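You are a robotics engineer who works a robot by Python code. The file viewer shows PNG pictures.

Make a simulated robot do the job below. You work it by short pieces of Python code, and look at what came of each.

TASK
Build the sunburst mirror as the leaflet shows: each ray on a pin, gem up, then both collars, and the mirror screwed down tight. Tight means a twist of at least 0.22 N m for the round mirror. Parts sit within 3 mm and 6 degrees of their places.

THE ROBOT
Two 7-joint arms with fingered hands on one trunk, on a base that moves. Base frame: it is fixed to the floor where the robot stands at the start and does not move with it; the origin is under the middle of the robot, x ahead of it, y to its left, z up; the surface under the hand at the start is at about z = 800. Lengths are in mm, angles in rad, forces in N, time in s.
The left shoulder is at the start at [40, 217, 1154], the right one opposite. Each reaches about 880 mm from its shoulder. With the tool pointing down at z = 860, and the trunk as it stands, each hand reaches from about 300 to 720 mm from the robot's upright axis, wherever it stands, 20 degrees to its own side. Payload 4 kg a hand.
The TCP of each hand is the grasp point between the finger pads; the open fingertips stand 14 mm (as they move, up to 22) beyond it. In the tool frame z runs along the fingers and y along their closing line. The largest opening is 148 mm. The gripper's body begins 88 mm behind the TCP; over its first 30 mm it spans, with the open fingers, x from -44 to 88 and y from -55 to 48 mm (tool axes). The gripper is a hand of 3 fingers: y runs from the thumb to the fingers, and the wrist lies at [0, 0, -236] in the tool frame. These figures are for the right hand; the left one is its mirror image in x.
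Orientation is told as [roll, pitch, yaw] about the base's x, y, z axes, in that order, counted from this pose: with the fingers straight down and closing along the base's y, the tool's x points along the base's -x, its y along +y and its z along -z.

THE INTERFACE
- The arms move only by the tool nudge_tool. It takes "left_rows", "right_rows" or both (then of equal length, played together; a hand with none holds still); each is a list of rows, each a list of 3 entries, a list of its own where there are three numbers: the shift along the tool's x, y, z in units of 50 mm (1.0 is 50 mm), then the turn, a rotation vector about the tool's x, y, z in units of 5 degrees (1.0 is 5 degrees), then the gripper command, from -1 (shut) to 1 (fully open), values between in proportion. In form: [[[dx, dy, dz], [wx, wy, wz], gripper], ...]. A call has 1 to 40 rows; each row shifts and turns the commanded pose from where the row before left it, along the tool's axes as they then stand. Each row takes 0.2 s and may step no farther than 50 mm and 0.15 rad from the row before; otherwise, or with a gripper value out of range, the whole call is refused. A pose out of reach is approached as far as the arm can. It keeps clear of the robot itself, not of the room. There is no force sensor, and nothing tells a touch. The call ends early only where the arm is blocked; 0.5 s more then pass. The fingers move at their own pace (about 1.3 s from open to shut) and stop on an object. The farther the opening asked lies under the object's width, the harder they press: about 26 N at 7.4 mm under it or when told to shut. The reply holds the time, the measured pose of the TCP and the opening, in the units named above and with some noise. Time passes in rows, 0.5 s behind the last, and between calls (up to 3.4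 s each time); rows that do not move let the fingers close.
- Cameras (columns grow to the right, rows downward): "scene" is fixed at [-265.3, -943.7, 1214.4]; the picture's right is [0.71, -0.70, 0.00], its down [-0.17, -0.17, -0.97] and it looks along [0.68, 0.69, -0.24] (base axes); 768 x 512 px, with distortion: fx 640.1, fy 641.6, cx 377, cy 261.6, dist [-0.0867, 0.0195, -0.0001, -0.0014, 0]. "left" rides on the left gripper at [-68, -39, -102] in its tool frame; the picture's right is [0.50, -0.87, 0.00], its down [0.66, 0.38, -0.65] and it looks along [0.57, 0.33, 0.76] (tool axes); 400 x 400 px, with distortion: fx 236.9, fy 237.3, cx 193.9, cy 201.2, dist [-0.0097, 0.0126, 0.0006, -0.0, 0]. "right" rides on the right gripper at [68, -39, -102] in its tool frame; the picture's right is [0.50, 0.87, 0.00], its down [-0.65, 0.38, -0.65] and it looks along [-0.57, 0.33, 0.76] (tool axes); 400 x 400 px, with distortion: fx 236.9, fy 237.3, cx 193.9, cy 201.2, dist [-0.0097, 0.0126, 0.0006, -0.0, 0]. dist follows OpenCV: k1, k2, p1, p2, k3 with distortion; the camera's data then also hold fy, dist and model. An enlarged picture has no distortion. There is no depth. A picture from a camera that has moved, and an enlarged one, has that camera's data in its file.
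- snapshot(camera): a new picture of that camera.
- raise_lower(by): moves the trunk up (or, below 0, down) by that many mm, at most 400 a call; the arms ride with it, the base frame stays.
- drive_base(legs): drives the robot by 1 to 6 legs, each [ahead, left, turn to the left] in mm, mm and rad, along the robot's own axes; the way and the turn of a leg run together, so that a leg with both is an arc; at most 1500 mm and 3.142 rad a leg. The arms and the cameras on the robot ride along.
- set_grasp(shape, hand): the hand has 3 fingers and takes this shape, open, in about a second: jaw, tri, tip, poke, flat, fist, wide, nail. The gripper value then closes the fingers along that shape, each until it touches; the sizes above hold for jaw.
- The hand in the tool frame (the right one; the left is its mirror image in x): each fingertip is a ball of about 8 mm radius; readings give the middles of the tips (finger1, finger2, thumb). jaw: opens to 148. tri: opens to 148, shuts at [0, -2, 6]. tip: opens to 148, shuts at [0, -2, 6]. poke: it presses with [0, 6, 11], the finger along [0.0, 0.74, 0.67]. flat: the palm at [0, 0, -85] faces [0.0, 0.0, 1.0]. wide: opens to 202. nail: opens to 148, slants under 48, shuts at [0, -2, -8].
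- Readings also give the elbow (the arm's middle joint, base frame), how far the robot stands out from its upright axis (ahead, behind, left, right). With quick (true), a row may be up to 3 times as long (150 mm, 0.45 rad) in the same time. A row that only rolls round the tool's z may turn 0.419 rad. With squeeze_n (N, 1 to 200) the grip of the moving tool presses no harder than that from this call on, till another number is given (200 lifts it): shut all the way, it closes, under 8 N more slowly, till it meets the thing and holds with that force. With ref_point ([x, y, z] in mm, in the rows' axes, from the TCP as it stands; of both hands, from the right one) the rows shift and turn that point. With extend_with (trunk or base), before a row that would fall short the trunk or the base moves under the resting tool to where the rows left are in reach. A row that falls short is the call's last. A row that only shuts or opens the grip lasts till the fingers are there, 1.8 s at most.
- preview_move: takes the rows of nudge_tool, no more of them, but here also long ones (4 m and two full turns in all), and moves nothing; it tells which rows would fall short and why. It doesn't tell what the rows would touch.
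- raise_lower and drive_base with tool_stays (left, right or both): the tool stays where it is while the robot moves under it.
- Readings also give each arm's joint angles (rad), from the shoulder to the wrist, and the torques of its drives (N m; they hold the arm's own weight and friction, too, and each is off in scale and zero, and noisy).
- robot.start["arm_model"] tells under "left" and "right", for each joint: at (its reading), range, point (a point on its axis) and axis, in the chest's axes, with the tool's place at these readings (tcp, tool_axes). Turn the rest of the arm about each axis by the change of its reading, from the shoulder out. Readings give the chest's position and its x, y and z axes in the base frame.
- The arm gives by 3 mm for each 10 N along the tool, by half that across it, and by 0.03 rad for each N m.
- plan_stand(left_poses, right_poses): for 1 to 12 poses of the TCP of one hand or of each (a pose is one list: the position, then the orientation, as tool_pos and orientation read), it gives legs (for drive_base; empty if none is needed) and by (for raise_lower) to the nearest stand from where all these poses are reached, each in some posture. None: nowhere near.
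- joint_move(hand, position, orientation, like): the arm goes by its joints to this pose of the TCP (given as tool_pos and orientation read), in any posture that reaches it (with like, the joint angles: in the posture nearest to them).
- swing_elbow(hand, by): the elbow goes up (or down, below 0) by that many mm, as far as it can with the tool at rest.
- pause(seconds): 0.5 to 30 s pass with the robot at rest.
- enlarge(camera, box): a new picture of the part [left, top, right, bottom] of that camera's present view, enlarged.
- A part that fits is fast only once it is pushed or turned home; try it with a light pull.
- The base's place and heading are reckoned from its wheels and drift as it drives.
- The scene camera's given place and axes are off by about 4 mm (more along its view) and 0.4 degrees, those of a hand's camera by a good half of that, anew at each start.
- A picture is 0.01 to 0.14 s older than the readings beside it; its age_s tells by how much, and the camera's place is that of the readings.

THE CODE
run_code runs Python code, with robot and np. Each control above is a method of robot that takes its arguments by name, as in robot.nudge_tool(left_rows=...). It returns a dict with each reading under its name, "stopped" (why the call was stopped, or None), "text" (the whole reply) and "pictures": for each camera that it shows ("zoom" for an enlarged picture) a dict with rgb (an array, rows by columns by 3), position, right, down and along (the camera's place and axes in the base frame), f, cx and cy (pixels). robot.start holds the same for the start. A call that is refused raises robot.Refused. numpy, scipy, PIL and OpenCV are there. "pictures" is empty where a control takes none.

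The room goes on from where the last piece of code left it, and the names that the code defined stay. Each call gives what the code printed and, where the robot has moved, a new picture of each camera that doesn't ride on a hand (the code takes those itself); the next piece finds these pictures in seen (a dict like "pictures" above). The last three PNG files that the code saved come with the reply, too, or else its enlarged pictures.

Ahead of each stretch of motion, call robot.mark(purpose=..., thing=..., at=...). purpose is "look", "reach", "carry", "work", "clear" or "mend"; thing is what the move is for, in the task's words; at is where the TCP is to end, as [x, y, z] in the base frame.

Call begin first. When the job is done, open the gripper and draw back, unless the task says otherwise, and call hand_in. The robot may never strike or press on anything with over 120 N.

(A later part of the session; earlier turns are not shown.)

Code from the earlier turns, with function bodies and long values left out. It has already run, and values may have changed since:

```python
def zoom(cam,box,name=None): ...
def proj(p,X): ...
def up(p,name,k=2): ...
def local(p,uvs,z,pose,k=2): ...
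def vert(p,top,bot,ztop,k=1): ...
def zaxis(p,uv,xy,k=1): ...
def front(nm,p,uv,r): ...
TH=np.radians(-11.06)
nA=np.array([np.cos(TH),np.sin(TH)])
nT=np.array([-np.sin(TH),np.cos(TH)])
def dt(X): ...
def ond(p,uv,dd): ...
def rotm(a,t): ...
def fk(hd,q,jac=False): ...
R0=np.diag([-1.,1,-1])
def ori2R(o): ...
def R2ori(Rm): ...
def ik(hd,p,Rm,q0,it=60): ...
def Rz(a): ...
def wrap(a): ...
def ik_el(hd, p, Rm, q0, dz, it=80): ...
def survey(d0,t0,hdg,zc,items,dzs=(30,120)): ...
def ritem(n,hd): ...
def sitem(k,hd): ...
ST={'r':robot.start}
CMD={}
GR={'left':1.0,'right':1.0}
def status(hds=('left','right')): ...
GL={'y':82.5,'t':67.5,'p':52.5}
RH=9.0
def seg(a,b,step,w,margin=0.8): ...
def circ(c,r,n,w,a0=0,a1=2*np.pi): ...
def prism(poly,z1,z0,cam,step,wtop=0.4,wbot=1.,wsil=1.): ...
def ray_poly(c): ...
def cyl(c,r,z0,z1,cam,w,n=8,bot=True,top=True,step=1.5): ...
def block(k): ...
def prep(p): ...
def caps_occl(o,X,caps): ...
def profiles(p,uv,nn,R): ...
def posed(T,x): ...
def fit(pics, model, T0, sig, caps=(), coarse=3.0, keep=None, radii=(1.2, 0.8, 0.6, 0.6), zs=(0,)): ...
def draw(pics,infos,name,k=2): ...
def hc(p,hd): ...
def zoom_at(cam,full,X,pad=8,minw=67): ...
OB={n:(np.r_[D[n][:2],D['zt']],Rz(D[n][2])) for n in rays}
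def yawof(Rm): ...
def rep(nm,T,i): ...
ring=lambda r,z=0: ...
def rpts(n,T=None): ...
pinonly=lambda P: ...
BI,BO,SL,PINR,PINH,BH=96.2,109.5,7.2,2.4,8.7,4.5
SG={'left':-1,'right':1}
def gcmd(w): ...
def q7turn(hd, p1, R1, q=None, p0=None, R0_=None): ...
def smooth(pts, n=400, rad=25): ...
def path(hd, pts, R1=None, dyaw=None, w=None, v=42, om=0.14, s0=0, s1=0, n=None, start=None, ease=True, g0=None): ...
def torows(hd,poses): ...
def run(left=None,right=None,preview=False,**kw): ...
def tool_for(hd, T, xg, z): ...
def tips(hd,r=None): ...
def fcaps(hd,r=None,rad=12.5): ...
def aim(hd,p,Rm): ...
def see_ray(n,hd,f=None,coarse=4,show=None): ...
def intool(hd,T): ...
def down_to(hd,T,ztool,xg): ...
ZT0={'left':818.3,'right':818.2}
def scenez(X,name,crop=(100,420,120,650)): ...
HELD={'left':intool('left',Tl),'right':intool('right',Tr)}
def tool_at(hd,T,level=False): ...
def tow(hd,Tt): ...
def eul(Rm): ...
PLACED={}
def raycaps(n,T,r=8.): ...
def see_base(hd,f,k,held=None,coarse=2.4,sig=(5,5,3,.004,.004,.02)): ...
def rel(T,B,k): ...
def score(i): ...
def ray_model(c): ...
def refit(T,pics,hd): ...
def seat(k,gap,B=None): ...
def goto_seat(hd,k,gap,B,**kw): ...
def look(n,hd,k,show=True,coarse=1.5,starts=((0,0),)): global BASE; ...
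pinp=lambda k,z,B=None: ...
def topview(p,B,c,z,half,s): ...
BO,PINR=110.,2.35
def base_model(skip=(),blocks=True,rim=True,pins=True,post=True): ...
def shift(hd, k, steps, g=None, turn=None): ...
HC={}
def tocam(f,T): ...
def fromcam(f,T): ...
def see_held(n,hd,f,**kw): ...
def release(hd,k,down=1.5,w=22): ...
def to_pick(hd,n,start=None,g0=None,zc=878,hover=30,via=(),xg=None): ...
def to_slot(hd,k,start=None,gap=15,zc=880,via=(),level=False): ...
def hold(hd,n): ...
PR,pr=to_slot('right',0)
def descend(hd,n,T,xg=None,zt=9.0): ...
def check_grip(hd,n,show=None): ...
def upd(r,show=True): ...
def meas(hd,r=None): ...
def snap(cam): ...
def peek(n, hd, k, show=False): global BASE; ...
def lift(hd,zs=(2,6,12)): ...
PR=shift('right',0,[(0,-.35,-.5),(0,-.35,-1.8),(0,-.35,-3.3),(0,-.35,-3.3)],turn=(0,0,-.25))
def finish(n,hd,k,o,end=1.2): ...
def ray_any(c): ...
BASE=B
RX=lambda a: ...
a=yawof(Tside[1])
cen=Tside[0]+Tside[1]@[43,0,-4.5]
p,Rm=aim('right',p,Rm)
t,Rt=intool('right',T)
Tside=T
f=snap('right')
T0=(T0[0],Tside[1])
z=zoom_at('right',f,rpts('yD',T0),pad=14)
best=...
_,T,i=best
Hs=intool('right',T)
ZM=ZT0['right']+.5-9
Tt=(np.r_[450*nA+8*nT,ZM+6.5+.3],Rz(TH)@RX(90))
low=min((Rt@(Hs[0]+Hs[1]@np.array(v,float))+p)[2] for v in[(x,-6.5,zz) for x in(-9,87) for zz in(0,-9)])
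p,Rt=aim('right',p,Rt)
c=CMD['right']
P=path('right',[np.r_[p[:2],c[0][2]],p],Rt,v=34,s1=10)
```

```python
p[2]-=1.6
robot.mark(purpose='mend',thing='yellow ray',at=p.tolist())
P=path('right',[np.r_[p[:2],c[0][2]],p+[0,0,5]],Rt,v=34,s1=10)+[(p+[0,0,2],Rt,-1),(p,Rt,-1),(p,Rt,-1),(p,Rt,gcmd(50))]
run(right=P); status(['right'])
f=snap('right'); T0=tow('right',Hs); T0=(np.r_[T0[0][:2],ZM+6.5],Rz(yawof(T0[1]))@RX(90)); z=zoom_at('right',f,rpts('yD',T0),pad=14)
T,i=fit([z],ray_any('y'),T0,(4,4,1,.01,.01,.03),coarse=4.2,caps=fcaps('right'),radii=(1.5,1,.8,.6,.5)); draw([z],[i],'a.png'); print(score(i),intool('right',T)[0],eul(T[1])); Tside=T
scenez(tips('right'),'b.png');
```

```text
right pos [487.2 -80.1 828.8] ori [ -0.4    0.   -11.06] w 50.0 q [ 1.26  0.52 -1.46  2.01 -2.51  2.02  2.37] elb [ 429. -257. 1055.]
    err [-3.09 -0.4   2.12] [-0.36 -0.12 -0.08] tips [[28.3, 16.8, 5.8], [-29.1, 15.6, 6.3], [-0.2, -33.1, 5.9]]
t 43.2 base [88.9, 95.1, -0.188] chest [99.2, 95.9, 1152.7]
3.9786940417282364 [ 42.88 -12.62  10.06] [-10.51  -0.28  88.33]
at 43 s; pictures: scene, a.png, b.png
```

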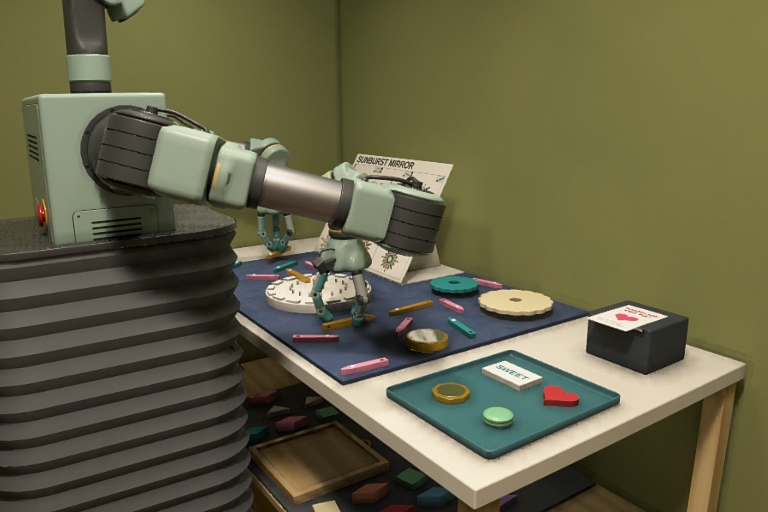

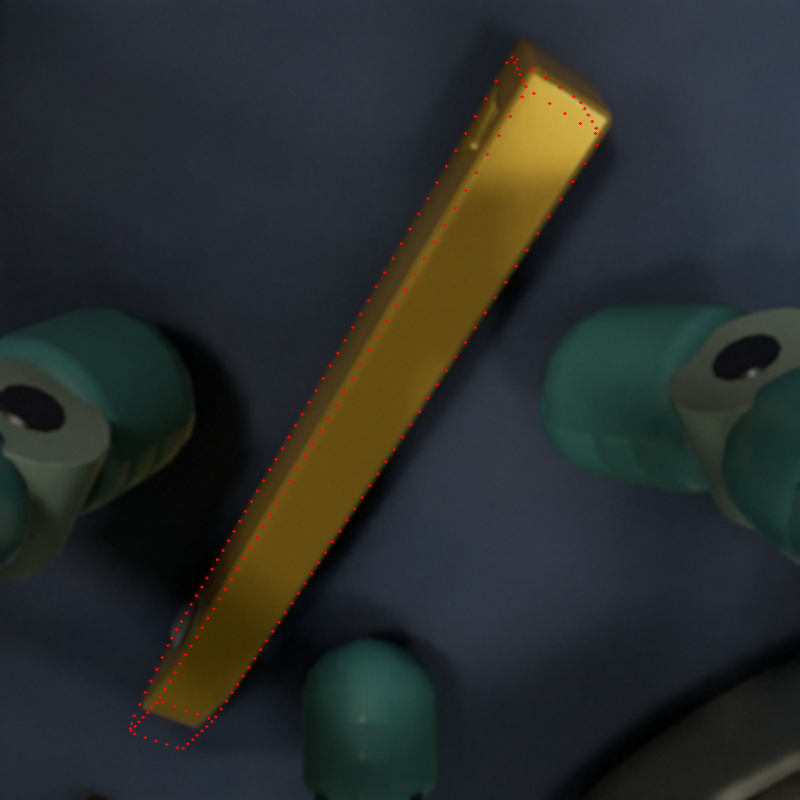

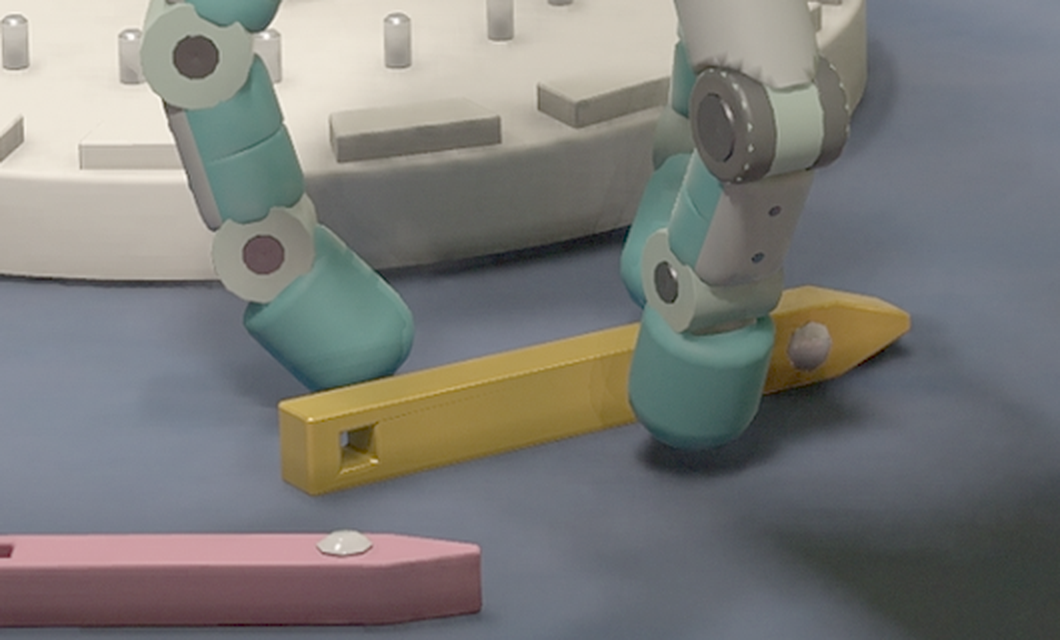

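```python
c=CMD['right']; y=c[1][:,1]; g=GR['right']
robot.mark(purpose='mend',thing='yellow ray',at=(c[0]+24*y).tolist())
run(right=[(c[0]+s*y,c[1],g) for s in(6,11,14,17,20,23,25)]); status(['right'])
f=snap('right'); up(f,'a.png'); scenez(tips('right'),'b.png');
```

```text
right pos [493.1 -54.9 828.9] ori [ -0.4    0.   -11.12] w 50.0 q [ 1.26  0.44 -1.47  1.97 -2.52  2.03  2.4 ] elb [ 442. -234. 1053.]
    err [-1.95  0.26  2.25] [-0.36 -0.12 -0.13] tips [[28.3, 16.8, 5.8], [-27.5, 16.1, 5.3], [-0.2, -33.1, 5.9]]
t 45.0 base [88.9, 95.1, -0.188] chest [99.3, 96.0, 1152.7]
at 45 s; pictures: scene, a.png, b.png
```

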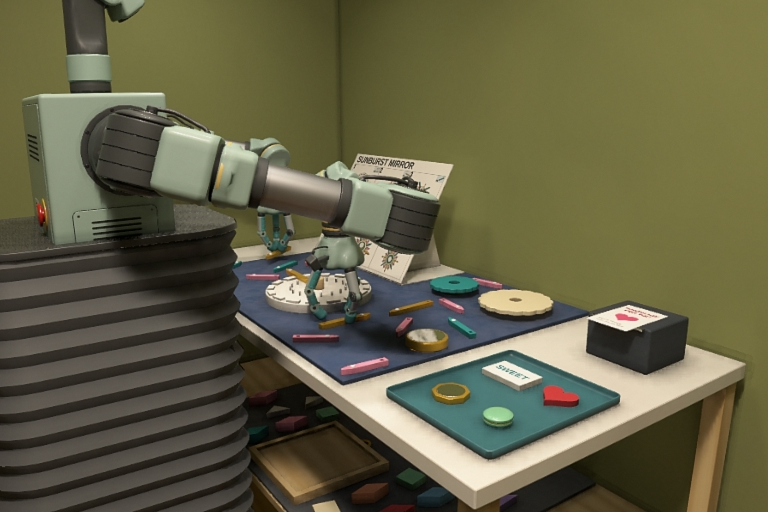

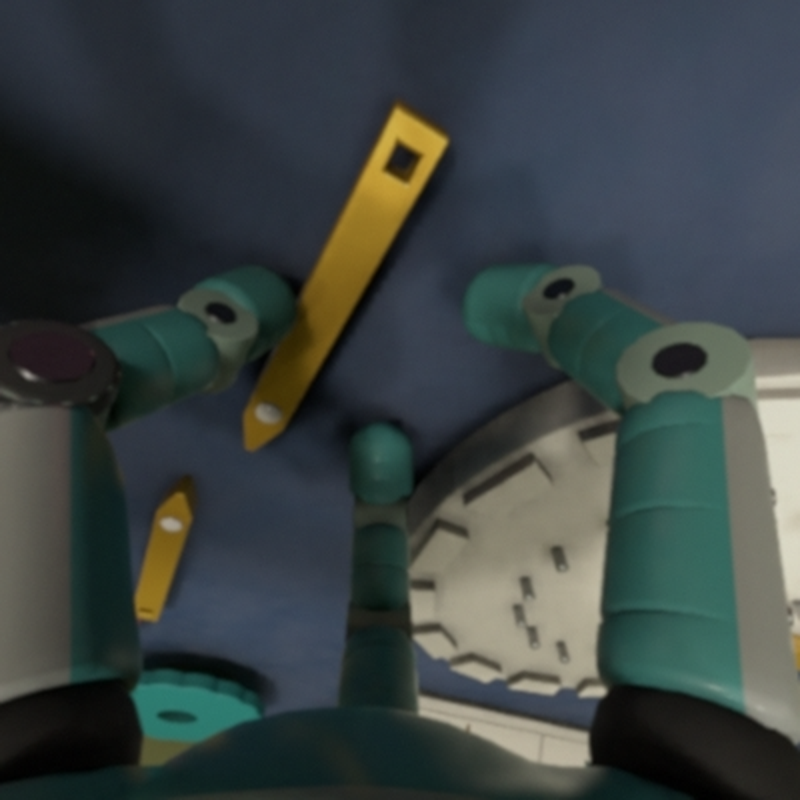

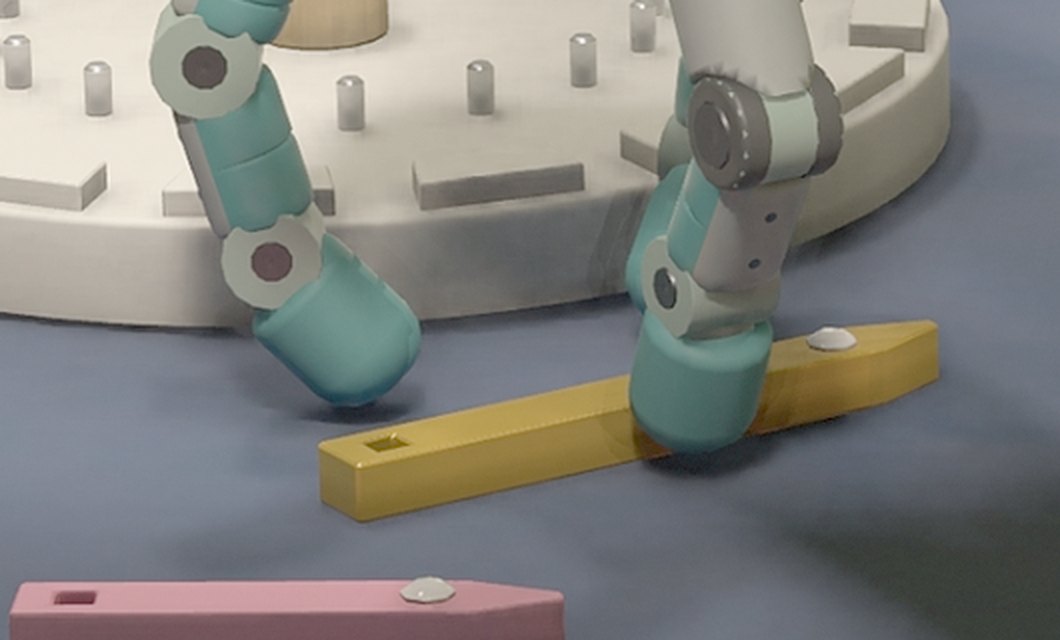

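```python
T0=tow('right',(np.array([45.,-20,11.]),np.diag([-1.,1,-1]))); OB['yD']=(T0[0],Rz(yawof(T0[1]))); ZT0={'left':818.9,'right':818.5}
T,i=see_ray('yD','right',f,coarse=6,show='a.png'); print(intool('right',T)[0]); OB['yD']=T
p,Rm=down_to('right',T,8.8,43); c=CMD['right']; print(p-c[0])
robot.mark(purpose='reach',thing='yellow ray',at=p.tolist())
m=(c[0]+p)/2; m[2]=c[0][2]
run(right=[(m,c[1],GR['right']),(np.r_[p[:2],c[0][2]],Rm,gcmd(36)),(p,Rm,gcmd(36)),(p,Rm,gcmd(36))]); status(['right'])
T=check_grip('right','yD')
```

```text
yD pos [445.36 -66.71 819.86] yaw -10.27 dx [-0.15 -0.75  1.36] [-0.02 -0.04  0.8 ] n 176 196 mad 0.098 sd [0.08 0.06 0.32] [0.17 0.15 0.06]
[ 45.01 -20.77  10.04]
[ -4.82 -13.56  -0.95]
right pos [488.8 -67.5 826.9] ori [ -0.11  -0.17 -10.54] w 36.1 q [ 1.25  0.49 -1.46  2.   -2.52  2.02  2.38] elb [ 435. -245. 1052.]
    err [-1.43  1.23  1.2 ] [-0.46 -0.09 -0.36] tips [[22.1, 13.4, 3.9], [-21.5, 12.3, 5.8], [-0.5, -25.1, 6.3]]
t 46.4 base [88.9, 95.1, -0.188] chest [99.2, 95.9, 1152.7]
yD pos [445.14 -66.36 819.12] yaw -10.29 dx [-0.22  0.35  0.62] [-0.09  0.05 -0.03] n 258 260 mad 0.068 sd [0.08 0.08 0.27] [0.16 0.14 0.06]
   in tool [43.7  -6.45  7.83] yaw off -0.2
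at 46 s; pictures: scene, a.png
```

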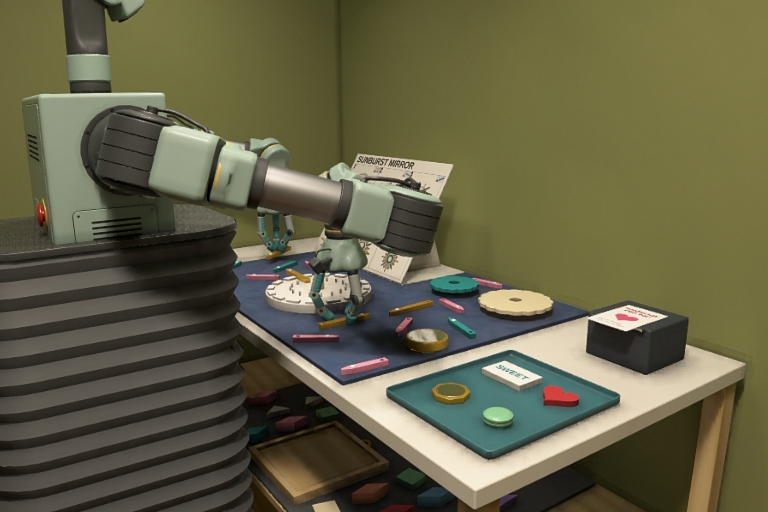

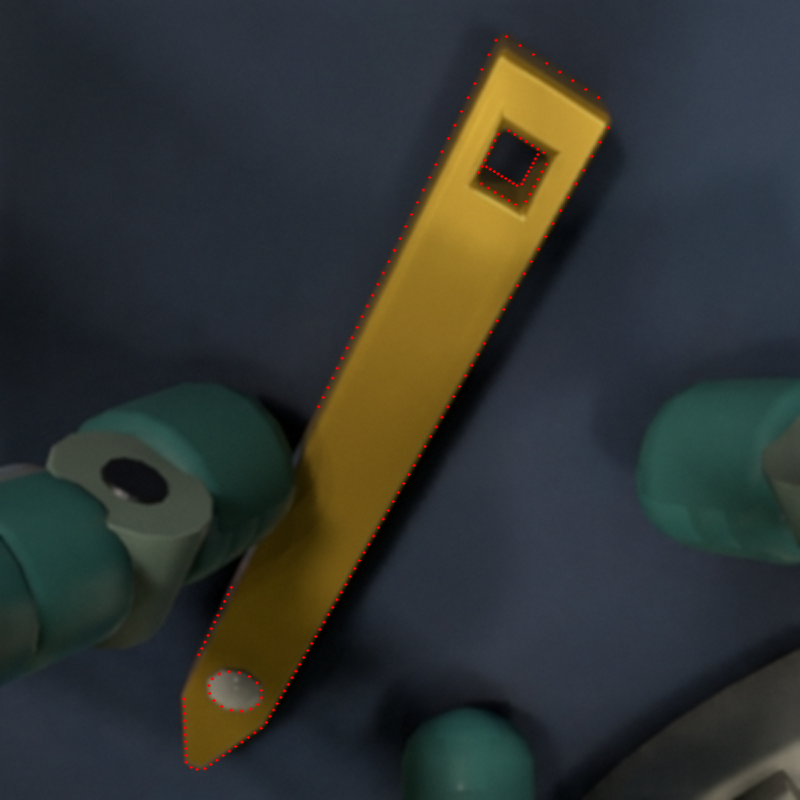

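```python
_shift=shift
def shift(hd,k,steps,g=None,turn=None):
    assert all(np.hypot(s[0],s[1])<3 and abs(s[2])<9 for s in steps),steps
    assert turn is None or np.abs(turn).max()<2.5,turn
    return _shift(hd,k,steps,g,turn)
def rel(T,B,k):
    Rs=B[1]@Rz(k*np.pi/8); o=B[0]+Rs@[60,0,0]
    hb=Rs.T@(T[0]+T[1]@[0,0,-RH]-o); sb=Rs.T@(T[0]+T[1]@[43,0,-RH]-o); e=eul(Rs.T@T[1])
    d=dict(rad=hb[0],lat=hb[1],up=hb[2],slat=sb[1],sup=sb[2],yaw=e[0],pitch=e[1],roll=e[2]); print('   REL',' '.join('%s %.2f'%kv for kv in d.items())); return d
def finish(n,hd,k,o,end=1.2):
    dz=(o['up']+o['sup'])/2-end; r_=-.5*o['rad']; l_=-.5*(o['lat']+2*o['slat'])/3
    assert abs(r_)<.7 and abs(l_)<.7 and 0<dz<7,(r_,l_,dz)
    run(**{hd:shift(hd,k,[(r_,l_,-dz*.2),(r_,l_,-dz*.5),(r_,l_,-dz*.8),(r_,l_,-dz)])})
    return peek(n,hd,k)
def close_lift(hd,dz=0):
    c=CMD[hd]; p=c[0]+[0,0,dz]
    return ([(p,c[1],GR[hd])] if dz else [])+[(p,c[1],-1)]+[(p+[0,0,z],c[1],-1) for z in(2,6,12,18)]
def held_first(n,hd,name='c.png'):
    s=SG[hd]; HC.pop(hd,None); f=snap(hd)
    HELD[hd]=(np.array([HELD[hd][0][0],-10.2,10.5]),np.diag([-s,s,-1.])@RX(6*s))
    T,i,z=see_held(n,hd,f,coarse=2.4,starts=((0,0),(0,-5*s),(2,-3*s),(-2,2*s))); draw(z,[i],name,1)
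    assert score(i)>3.3 and ST['r'][hd+'_width']>5; return T
def see_held(n,hd,f,coarse=1.5,starts=((0,0),),sig=(5,5,3,.04,.04,.05),pics=None):
    T0=fromcam(f,HC[hd]) if hd in HC else tow(hd,HELD[hd]); g=GL[n[0]]; loc=lambda P:np.array(P,float)@T0[1].T+T0[0]
    pics=pics or [zoom_at(hd,f,loc([[x,y,z] for x in(-10,25) for y in(-8,8) for z in(0,-9)]),pad=10),zoom_at(hd,f,loc([[x,y,z] for x in(g-10,g+21) for y in(-8,8) for z in(0,-9)]),pad=10)]
    best=None; tries=[(dz,ro,coarse) for dz,ro in starts]+([(0,0,0)] if hd in HC and coarse else [])
    for dz,roll,co in tries:
        T,i=fit(pics,ray_model(n[0]),(T0[0]+[0,0,dz],T0[1]@RX(roll)),sig,coarse=co,caps=fcaps(hd,rad=11.5),radii=(1.0,.7,.5,.4,.3)); sc=score(i)
        if best is None or sc>best[0]: best=(sc,T,i)
    sc,T,i=best; HELD[hd]=intool(hd,T); HC[hd]=tocam(f,T); print('held',n,'score %.2f mad %.3f'%(sc,i['mad']),'in tool',HELD[hd][0],'ypr',eul(T[1])); return T,i,pics
def look(n,hd,k,coarse=1.5,starts=((0,0),),name='a.png'):
    global BASE
    f=snap(hd); T,i,z=see_held(n,hd,f,coarse=coarse,starts=starts)
    B,ib,zb=see_base(hd,f,k,(n,T),coarse=max(coarse,2.4)); BASE=B; out=rel(T,B,k)
    a=k*np.pi/8; E=circ([60*np.cos(a),60*np.sin(a),PINH-1],PINR,24,1)
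    draw([z[0]]+zb[2:4],[i,{'S':[dict(p=z[0],uv=proj(z[0],np.array([e[0] for e in E])@B[1].T+B[0]))]},ib],name,1)
    return T,B,out
HELD['right']=intool('right',T)
run(right=close_lift('right'),squeeze_n=8); status(['right'])
held_first('yD','right')
PR,pr=to_slot('right',0,gap=14)
robot.mark(purpose='carry',thing='yellow ray',at=pr.tolist())
run(right=PR+[PR[-1]]*3); status(['right'])
T,B,o=look('yD','right',0,coarse=3.6)
```

```text
right pos [489.6 -68.2 844.6] ori [ -0.11  -0.17 -10.54] w 2.9 q [ 1.29  0.49 -1.45  2.01 -2.5   2.04  2.38] elb [ 439. -247. 1067.]
    err [-0.63  0.53  0.9 ] [-0.46 -0.09 -0.36] tips [[6.0, 1.5, 7.1], [-6.9, 2.2, 6.9], [0.6, -12.5, 5.2]]
t 48.6 base [88.9, 95.1, -0.188] chest [99.2, 95.9, 1152.7]
held yD score 2.79 mad 0.107 in tool [ 42.98 -11.8   16.37] ypr [-9.71 -2.56  5.75]
Traceback (most recent call last):
  File "code52", line 41, in <module>
    held_first('yD','right')
    ~~~~~~~~~~^^^^^^^^^^^^^^
  File "code52", line 23, in held_first
    assert score(i)>3.3 and ST['r'][hd+'_width']>5; return T
           ^^^^^^^^^^^^^^^^^^^^^^^^^^^^^^^^^^^^^^^
AssertionError
at 49 s; pictures: scene, c.png
```

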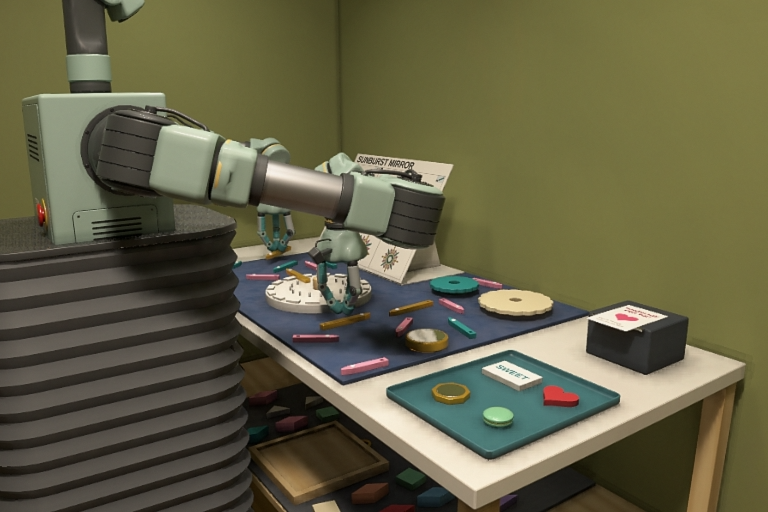

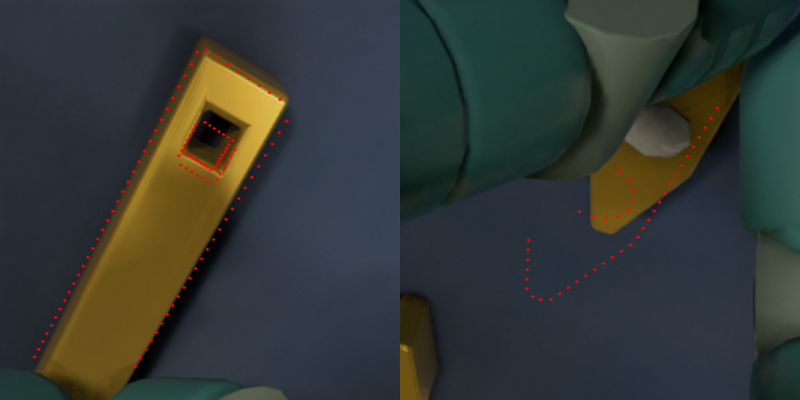

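```python
HC.pop('right',None); old=OB['yD']
T,i=see_ray('yD','right',coarse=6); print('moved by',old[1].T@(T[0]-old[0])); OB['yD']=T
p,Rm=down_to('right',T,11.0,43); c=CMD['right']; print(p-c[0])
robot.mark(purpose='mend',thing='yellow ray',at=p.tolist())
g=gcmd(36)
run(right=[(c[0],c[1],g),(p+[0,0,9],Rm,g),(p+[0,0,3],Rm,g),(p,Rm,g),(p,Rm,g)]); status(['right'])
T=check_grip('right','yD')
dz=11.0-intool('right',T)[0][2]; c=CMD['right']; p=c[0]+[0,0,dz if abs(dz)>.5 else 0]; assert abs(dz)<2.5
run(right=[(p,c[1],g),(p,c[1],-1),(p,c[1],-1)],squeeze_n=8); status(['right'])
T=check_grip('right','yD',show='a.png'); scenez(tips('right'),'b.png');
```

```text
yD pos [446.72 -68.34 817.58] yaw -7.59 dx [ 1.58 -1.98 -0.92] [-0.04  0.18  2.7 ] n 158 172 mad 0.094 sd [0.11 0.08 0.37] [0.17 0.15 0.09]
moved by [ 1.91 -1.66 -1.54]
[  1.34  -1.73 -15.96]
right pos [490.1 -69.5 828.8] ori [ 0.17  0.29 -7.45] w 36.7 q [ 1.26  0.49 -1.47  1.99 -2.5   2.    2.32] elb [ 433. -249. 1056.]
    err [-1.47  0.96  1.06] [-0.1   0.12 -0.17] tips [[22.5, 12.8, 4.5], [-22.9, 12.7, 6.0], [0.3, -25.8, 5.0]]
t 50.2 base [88.9, 95.1, -0.188] chest [99.2, 96.0, 1152.7]
yD pos [444.59 -69.77 818.38] yaw -7.59 dx [-2.13 -1.44 -0.12] [-0.08  0.07  0.01] n 256 257 mad 0.066 sd [0.08 0.08 0.28] [0.16 0.14 0.06]
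   in tool [44.91 -6.03 10.05] yaw off 0.3
right pos [490.3 -71.6 831.1] ori [ 0.17  0.29 -7.45] w 9.8 q [ 1.27  0.49 -1.47  1.99 -2.49  2.    2.32] elb [ 438. -252. 1058.]
    err [-1.27 -1.14  2.4 ] [-0.1   0.12 -0.17] tips [[7.0, 5.9, 5.6], [-8.3, 5.8, 3.1], [1.1, -11.0, 4.5]]
t 52.1 base [88.9, 95.1, -0.188] chest [99.0, 96.1, 1152.8]
yD pos [445.33 -68.83 819.54] yaw -6.57 dx [0.74 0.94 1.04] [ 0.14 -0.21  1.01] n 174 174 mad 0.153 sd [0.09 0.1  0.33] [0.17 0.15 0.08]
   in tool [44.68 -5.67 12.56] yaw off -0.8
at 52 s; pictures: scene, a.png, b.png
```

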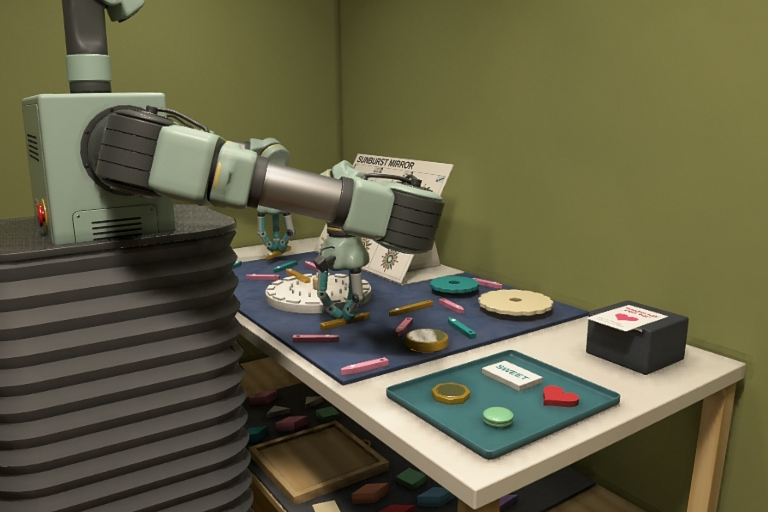

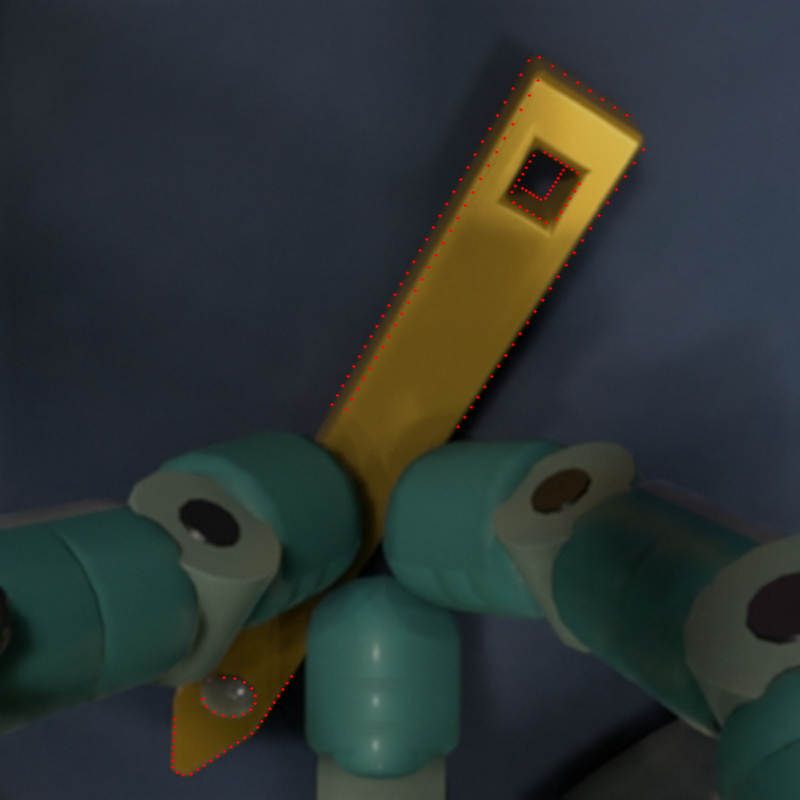

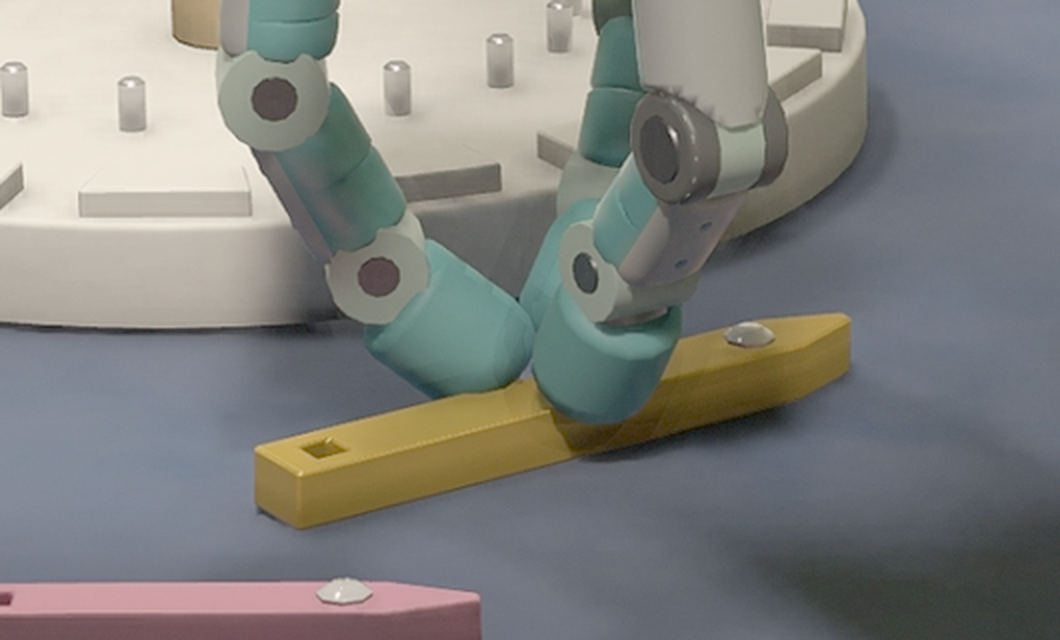

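```python
HELD['right']=intool('right',T); f=snap('right')
T,i,z=see_held('yD','right',f,coarse=2.4,starts=((0,0),(0,-5),(0,5),(0,10),(-1.5,-10)))
c=CMD['right']; run(right=[(c[0]+[0,0,z_],c[1],-1) for z_ in(1,2,3,4.5,6.5,9)]); status(['right'])
f=snap('right'); T,i,z=see_held('yD','right',f,coarse=3,starts=((0,0),(0,-5),(0,5),(-2,0),(2,0))); draw(z,[i],'a.png',1); scenez(tips('right'),'b.png');
```

```text
held yD score 4.67 mad 0.053 in tool [44.89 -6.32 11.44] ypr [-6.3   0.22  3.83]
right pos [491.  -69.1 838.2] ori [ 0.17  0.29 -7.45] w 9.8 q [ 1.28  0.49 -1.46  2.   -2.48  2.02  2.32] elb [ 438. -251. 1061.]
    err [-0.57  1.36  0.5 ] [-0.1   0.12 -0.17] tips [[4.8, 4.9, 4.0], [-6.7, 5.6, 2.6], [1.1, -11.0, 4.5]]
t 53.7 base [88.9, 95.1, -0.188] chest [99.2, 96.0, 1152.7]
held yD score 5.13 mad 0.038 in tool [44.87 -6.27 11.09] ypr [-7.24  0.58  6.51]
at 54 s; pictures: scene, a.png, b.png
```

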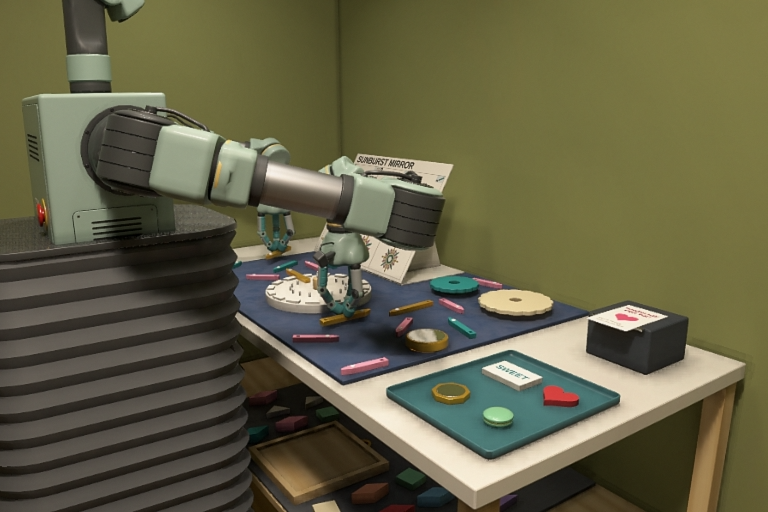

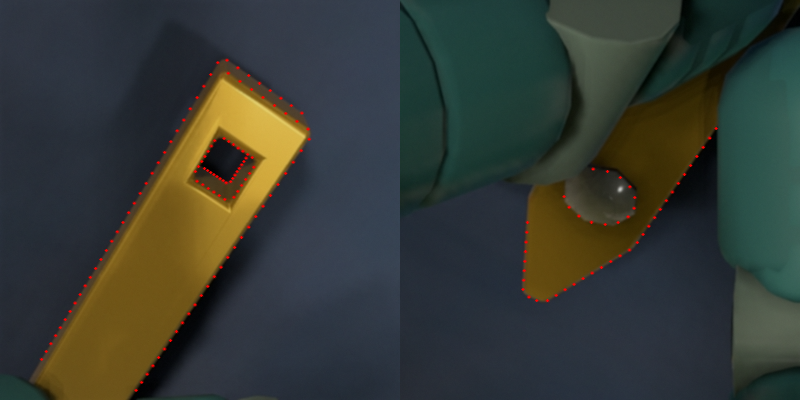

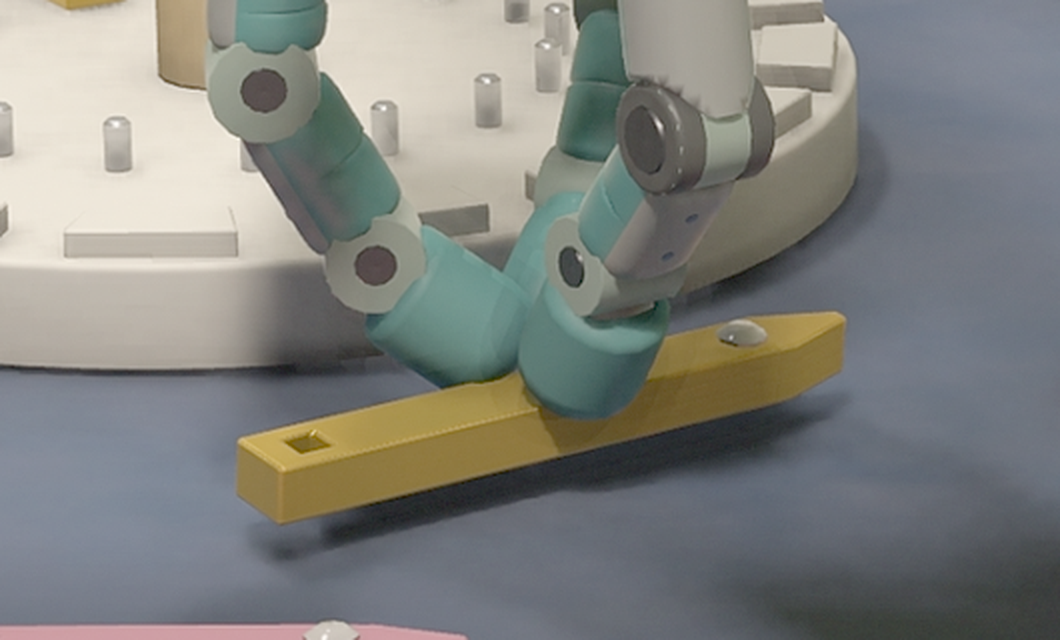

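```python
PR,pr=to_slot('right',0,gap=14)
robot.mark(purpose='carry',thing='yellow ray',at=pr.tolist())
run(right=PR+[PR[-1]]*3); status(['right'])
T,B,o=look('yD','right',0,coarse=3.6)
```

```text
to slot 0 turn -5 q [ 1.35 -0.26 -1.25  0.73 -2.81  2.16  1.77] ik 0.0
right pos [663.2  78.5 863.2] ori [ -6.07  -0.17 -11.86] w 9.9 q [ 1.46 -0.22 -1.55  0.8  -2.39  1.97  1.96] elb [ 461.    3. 1115.]
    err [-1.76  0.85  1.1 ] [-0.04 -0.11  0.08] tips [[4.8, 4.9, 4.0], [-6.9, 5.4, 3.9], [1.1, -11.0, 4.5]]
t 57.1 base [88.9, 95.1, -0.188] chest [100.3, 97.2, 1153.3]
held yD score 4.53 mad 0.040 in tool [44.79 -6.59 10.61] ypr [-11.6    0.5    2.36]
base pos [561.45  92.77 829.86] yaw -11.70 dx [ 0.53 -0.12  0.12] [-0.04  0.12  0.14] n 348 376 mad 0.097 sd [0.03 0.05 0.19] [0.08 0.14 0.03]
   REL rad -0.29 lat -0.65 up 14.45 slat -0.57 sup 14.33 yaw 0.10 pitch 0.16 roll 2.20
at 57 s; pictures: scene, a.png
```

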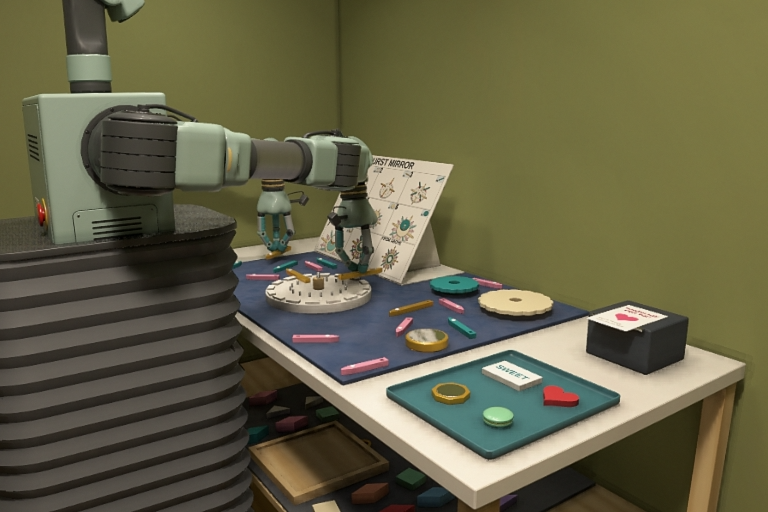

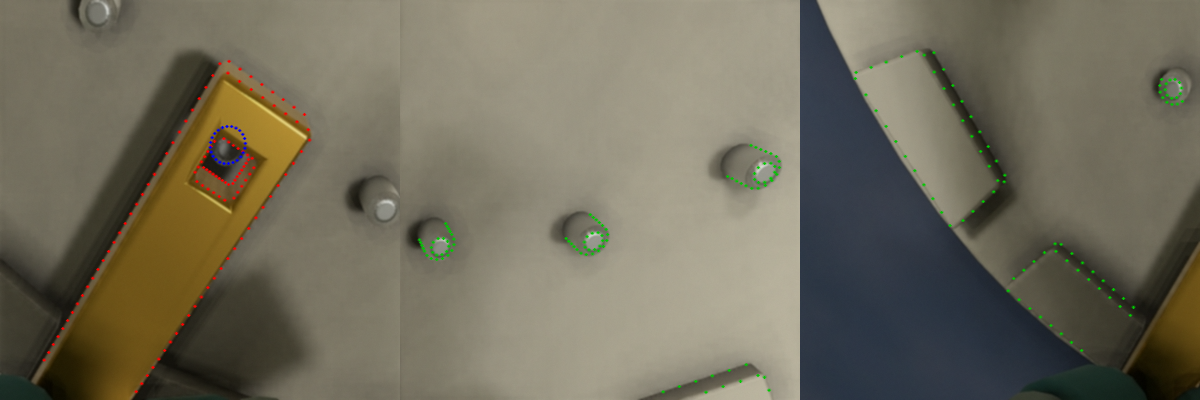

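```python
f=snap('right'); T0=fromcam(f,HC['right']); g=82.5; loc=lambda P:np.array(P,float)@T0[1].T+T0[0]
pics=[zoom_at('right',f,loc([[x,y,z] for x in(-10,25) for y in(-8,8) for z in(0,-9)]),pad=10),zoom_at('right',f,loc([[x,y,z] for x in(g-10,g+21) for y in(-8,8) for z in(0,-9)]),pad=10)]
res_=[]
for ro in(0,-1.5,-3,-4.5):
    T,i=fit(pics,ray_model('y'),(T0[0],T0[1]@RX(ro)),(5,5,3,.04,.04,.05),coarse=.6,caps=fcaps('right',rad=11.5),radii=(.5,.4,.3)); print(ro,score(i),intool('right',T)[0],eul(T[1])); rel(T,BASE,0); res_.append((score(i),T,i))
_,T,i=max(res_,key=lambda a:a[0]); draw(pics[:1],[i],'a.png')
```

```text
0 4.449260641751912 [44.81 -6.67 10.39] [-11.57   0.62   2.65]
   REL rad -0.33 lat -0.67 up 14.68 slat -0.57 sup 14.47 yaw 0.13 pitch 0.28 roll 2.49
-1.5 4.449455562438457 [44.81 -6.66 10.42] [-11.58   0.61   2.58]
   REL rad -0.33 lat -0.67 up 14.64 slat -0.57 sup 14.45 yaw 0.13 pitch 0.26 roll 2.42
-3 4.449014822712828 [44.8  -6.64 10.46] [-11.58   0.58   2.49]
   REL rad -0.32 lat -0.67 up 14.60 slat -0.58 sup 14.42 yaw 0.12 pitch 0.24 roll 2.33
-4.5 3.9876387920325627 [44.75 -6.3  10.98] [-11.67   0.21  -3.16]
   REL rad -0.20 lat -1.27 up 14.06 slat -1.25 sup 14.16 yaw 0.04 pitch -0.13 roll -3.32
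at 57 s; pictures: a.png
```

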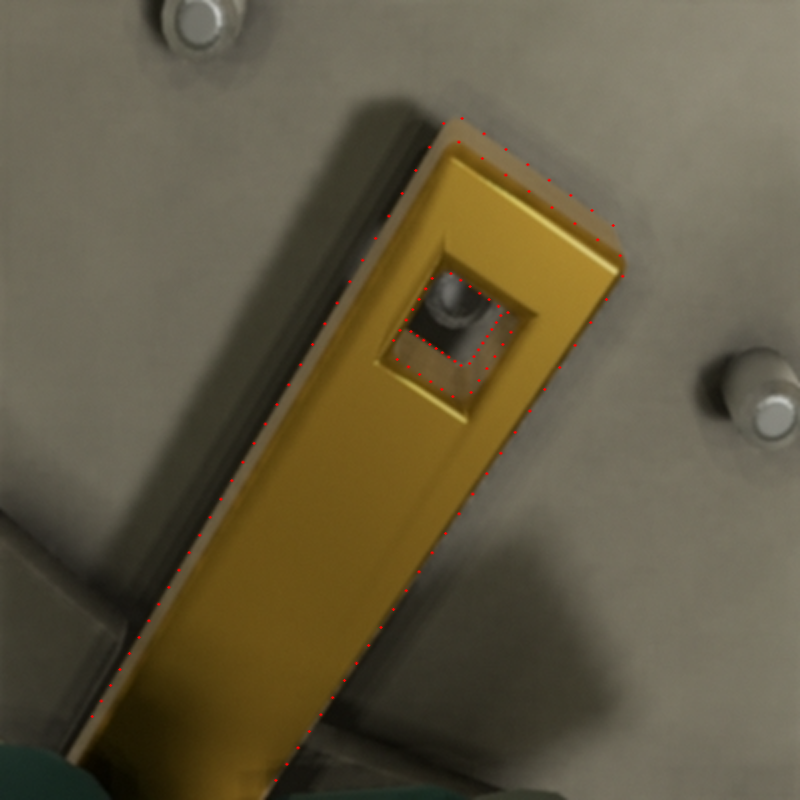

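```python
def aligned(o): return abs(o['rad'])<.8 and abs(o['lat'])<.8 and o['up']<11.4 and abs(o['yaw'])<.9 and abs(o['roll'])<2.5 and abs(o['pitch'])<2
def correct(hd,k,o,up=10.1):
    d=np.array([-o['rad'],-o['lat'],up-o['up']]); tn=np.array([-o['roll']*(abs(o['roll'])>1),-o['pitch']*(abs(o['pitch'])>.8),-o['yaw']*(abs(o['yaw'])>.2)])
    assert np.hypot(*d[:2])<7 and -9<d[2]<4 and np.abs(tn).max()<9,(d,tn)
    m=2 if np.linalg.norm(d)<3 and np.abs(tn).max()<2 else 3 if np.abs(tn).max()<4 else 4
    P=[_shift(hd,k,[d*s],turn=tn*s)[0] for s in np.sin(np.arange(1,m+1)/m*np.pi/2)]; return P+[P[-1]]*2
def align(n,hd,k,o):
    for it in range(4):
        if aligned(o): return o
        run(**{hd:correct(hd,k,o)}); T,B,o=look(n,hd,k,coarse=.6)
    assert aligned(o); return o
def engage(n,hd,k,o):
    dz=min(o['up'],o['sup'])-5.8; r_,l_=-.85*o['rad'],-.85*o['lat']; assert aligned(o) and 1<dz<6
    tn=(0,0,-o['yaw']*(abs(o['yaw'])>.2))
    run(**{hd:shift(hd,k,[(r_,l_,-min(.6,dz*.1)),(r_,l_,-dz*.35),(r_,l_,-dz*.7),(r_,l_,-dz),(r_,l_,-dz)],turn=tn)})
    T,B,o2=peek(n,hd,k); assert o2['up']<7.7 and abs(o2['pitch']-o['pitch'])<2,'not on the pin'; return o2
def insert(n,hd,k,o):
    o=align(n,hd,k,o); o=engage(n,hd,k,o); T,B,o=finish(n,hd,k,o)
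    assert o['sup']<3.8 and o['up']<4.5,'not in the slot'; return o
def letgo(n,hd,k,o,w=22):
    robot.mark(purpose='clear',thing={'y':'yellow','t':'teal','p':'pink'}[n[0]]+' ray',at=(meas(hd)[0]+[0,0,10]).tolist())
    run(**{hd:release(hd,k,down=float(np.clip(o['sup'],0,1.5)),w=w)}); PLACED[k]=n; HC.pop(hd,None)
    return check_seat(n,hd,k)
T,B,o=look('yD','right',0,coarse=0)
o=insert('yD','right',0,o); letgo('yD','right',0,o);
```

```text
held yD score 4.41 mad 0.043 in tool [44.81 -6.67 10.4 ] ypr [-11.57   0.62   2.61]
base pos [561.45  92.77 829.86] yaw -11.70 dx [-0. -0.  0.] [0. 0. 0.] n 370 398 mad 0.098 sd [0.03 0.05 0.18] [0.08 0.14 0.03]
   REL rad -0.33 lat -0.67 up 14.67 slat -0.57 sup 14.46 yaw 0.13 pitch 0.27 roll 2.45
held yD score 4.58 mad 0.044 in tool [44.77 -6.7  10.41] ypr [-11.71   0.63  -0.21]
base pos [560.6   92.6  829.25] yaw -11.89 dx [-0.86 -0.17 -0.61] [-0.24 -0.03 -0.18] n 366 394 mad 0.100 sd [0.03 0.05 0.18] [0.08 0.14 0.04]
   REL rad -0.75 lat 0.20 up 10.75 slat 0.33 sup 10.48 yaw 0.18 pitch 0.36 roll -0.14
   in-hand change [ 0.06  0.26 -0.22] [-0.31 -0.07  0.04] score 4.69
base pos [560.4   91.84 829.07] yaw -11.75 dx [-0.19 -0.76 -0.18] [-0.06 -0.04  0.13] n 364 391 mad 0.106 sd [0.03 0.05 0.18] [0.08 0.14 0.03]
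   REL rad -0.31 lat -0.66 up 6.85 slat -0.81 sup 6.58 yaw -0.20 pitch 0.36 roll -0.07
   in-hand change [ 0.08  0.18 -0.09] [-0.15  1.   -0.01] score 4.78
base pos [561.1   92.03 829.34] yaw -11.80 dx [0.69 0.19 0.27] [ 0.1  -0.02 -0.05] n 354 381 mad 0.110 sd [0.03 0.05 0.18] [0.08 0.14 0.04]
   REL rad 0.36 lat -0.24 up 2.11 slat -0.31 sup 0.96 yaw -0.09 pitch 1.54 roll -0.06
Traceback (most recent call last):
  File "code57", line 26, in <module>
    o=insert('yD','right',0,o); letgo('yD','right',0,o);
                                ~~~~~^^^^^^^^^^^^^^^^^^
  File "code57", line 24, in letgo
    return check_seat(n,hd,k)
           ^^^^^^^^^^
NameError: name 'check_seat' is not defined
at 63 s; pictures: scene, a.png
```

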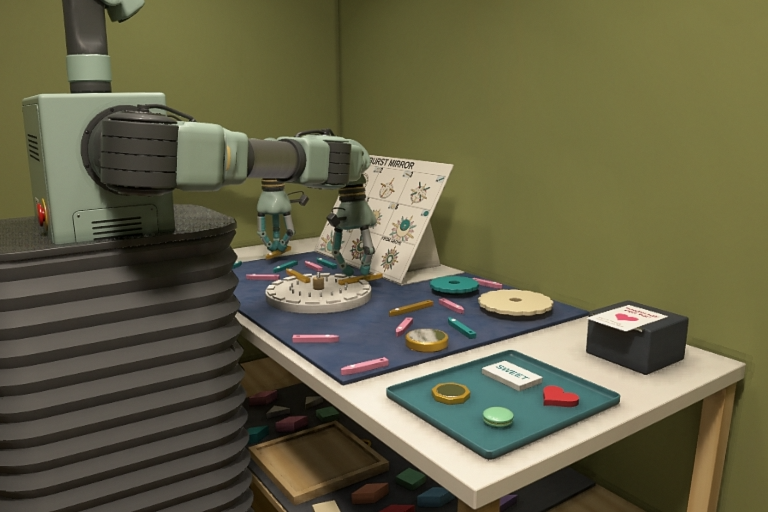

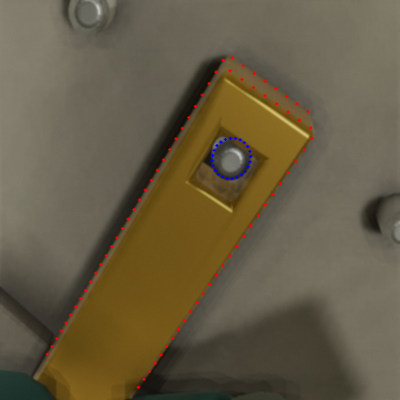

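```python
def check_seat(n,hd,k,name='b.png'):
    global BASE
    f=snap(hd); B,ib,zb=see_base(hd,f,k,None,coarse=2.4); BASE=B; T0=seat(k,0); z=zoom_at(hd,f,rpts(n,T0))
    T,i=fit([z],ray_model(n[0]),T0,(1,1,2,.03,.03,.02),coarse=0,caps=fcaps(hd),radii=(1.,.7,.5,.4),keep=lambda P:(np.abs(P[:,:2]).max(1)>3.2)&(P[:,2]>-1)); draw([z],[i],name,1); return rel(T,B,k)
check_seat('yD','right',0)
zoom('scene',[262,250,390,335],'c.png')
ZT0={'left':818.9,'right':818.7}
PR,pr=to_pick('right','yC',zc=875); PL,pl=to_slot('left',8,gap=14.5)
run(PL,PR,preview=True);
```

```text
base pos [560.72  91.89 830.2 ] yaw -12.08 dx [-0.38 -0.14  0.85] [-0.17 -0.01 -0.28] n 312 334 mad 0.105 sd [0.03 0.06 0.2 ] [0.09 0.16 0.05]
   REL rad -0.46 lat 0.05 up 1.12 slat -0.02 sup 1.52 yaw -0.09 pitch -0.53 roll 0.10
to yC turn 186 q [ 1.47  0.37 -1.59  1.33 -2.21  1.8  -1.24] ik 0.0
to slot 8 turn -33 q [ 1.61  0.6  -1.84  2.24 -2.07  1.45 -0.37] ik 0.0
preview 26 every row is in reach
left fingertips at the last pose, as now bent (base frame): [[467.0, 126.0, 856.0], [456.0, 128.0, 857.0], [458.0, 110.0, 859.0]]
right fingertips at the last pose, as now bent (base frame): [[649.0, -127.0, 850.0], [616.0, -122.0, 851.0], [635.0, -96.0, 851.0]]
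at 63 s; pictures: scene, b.png, c.png
```

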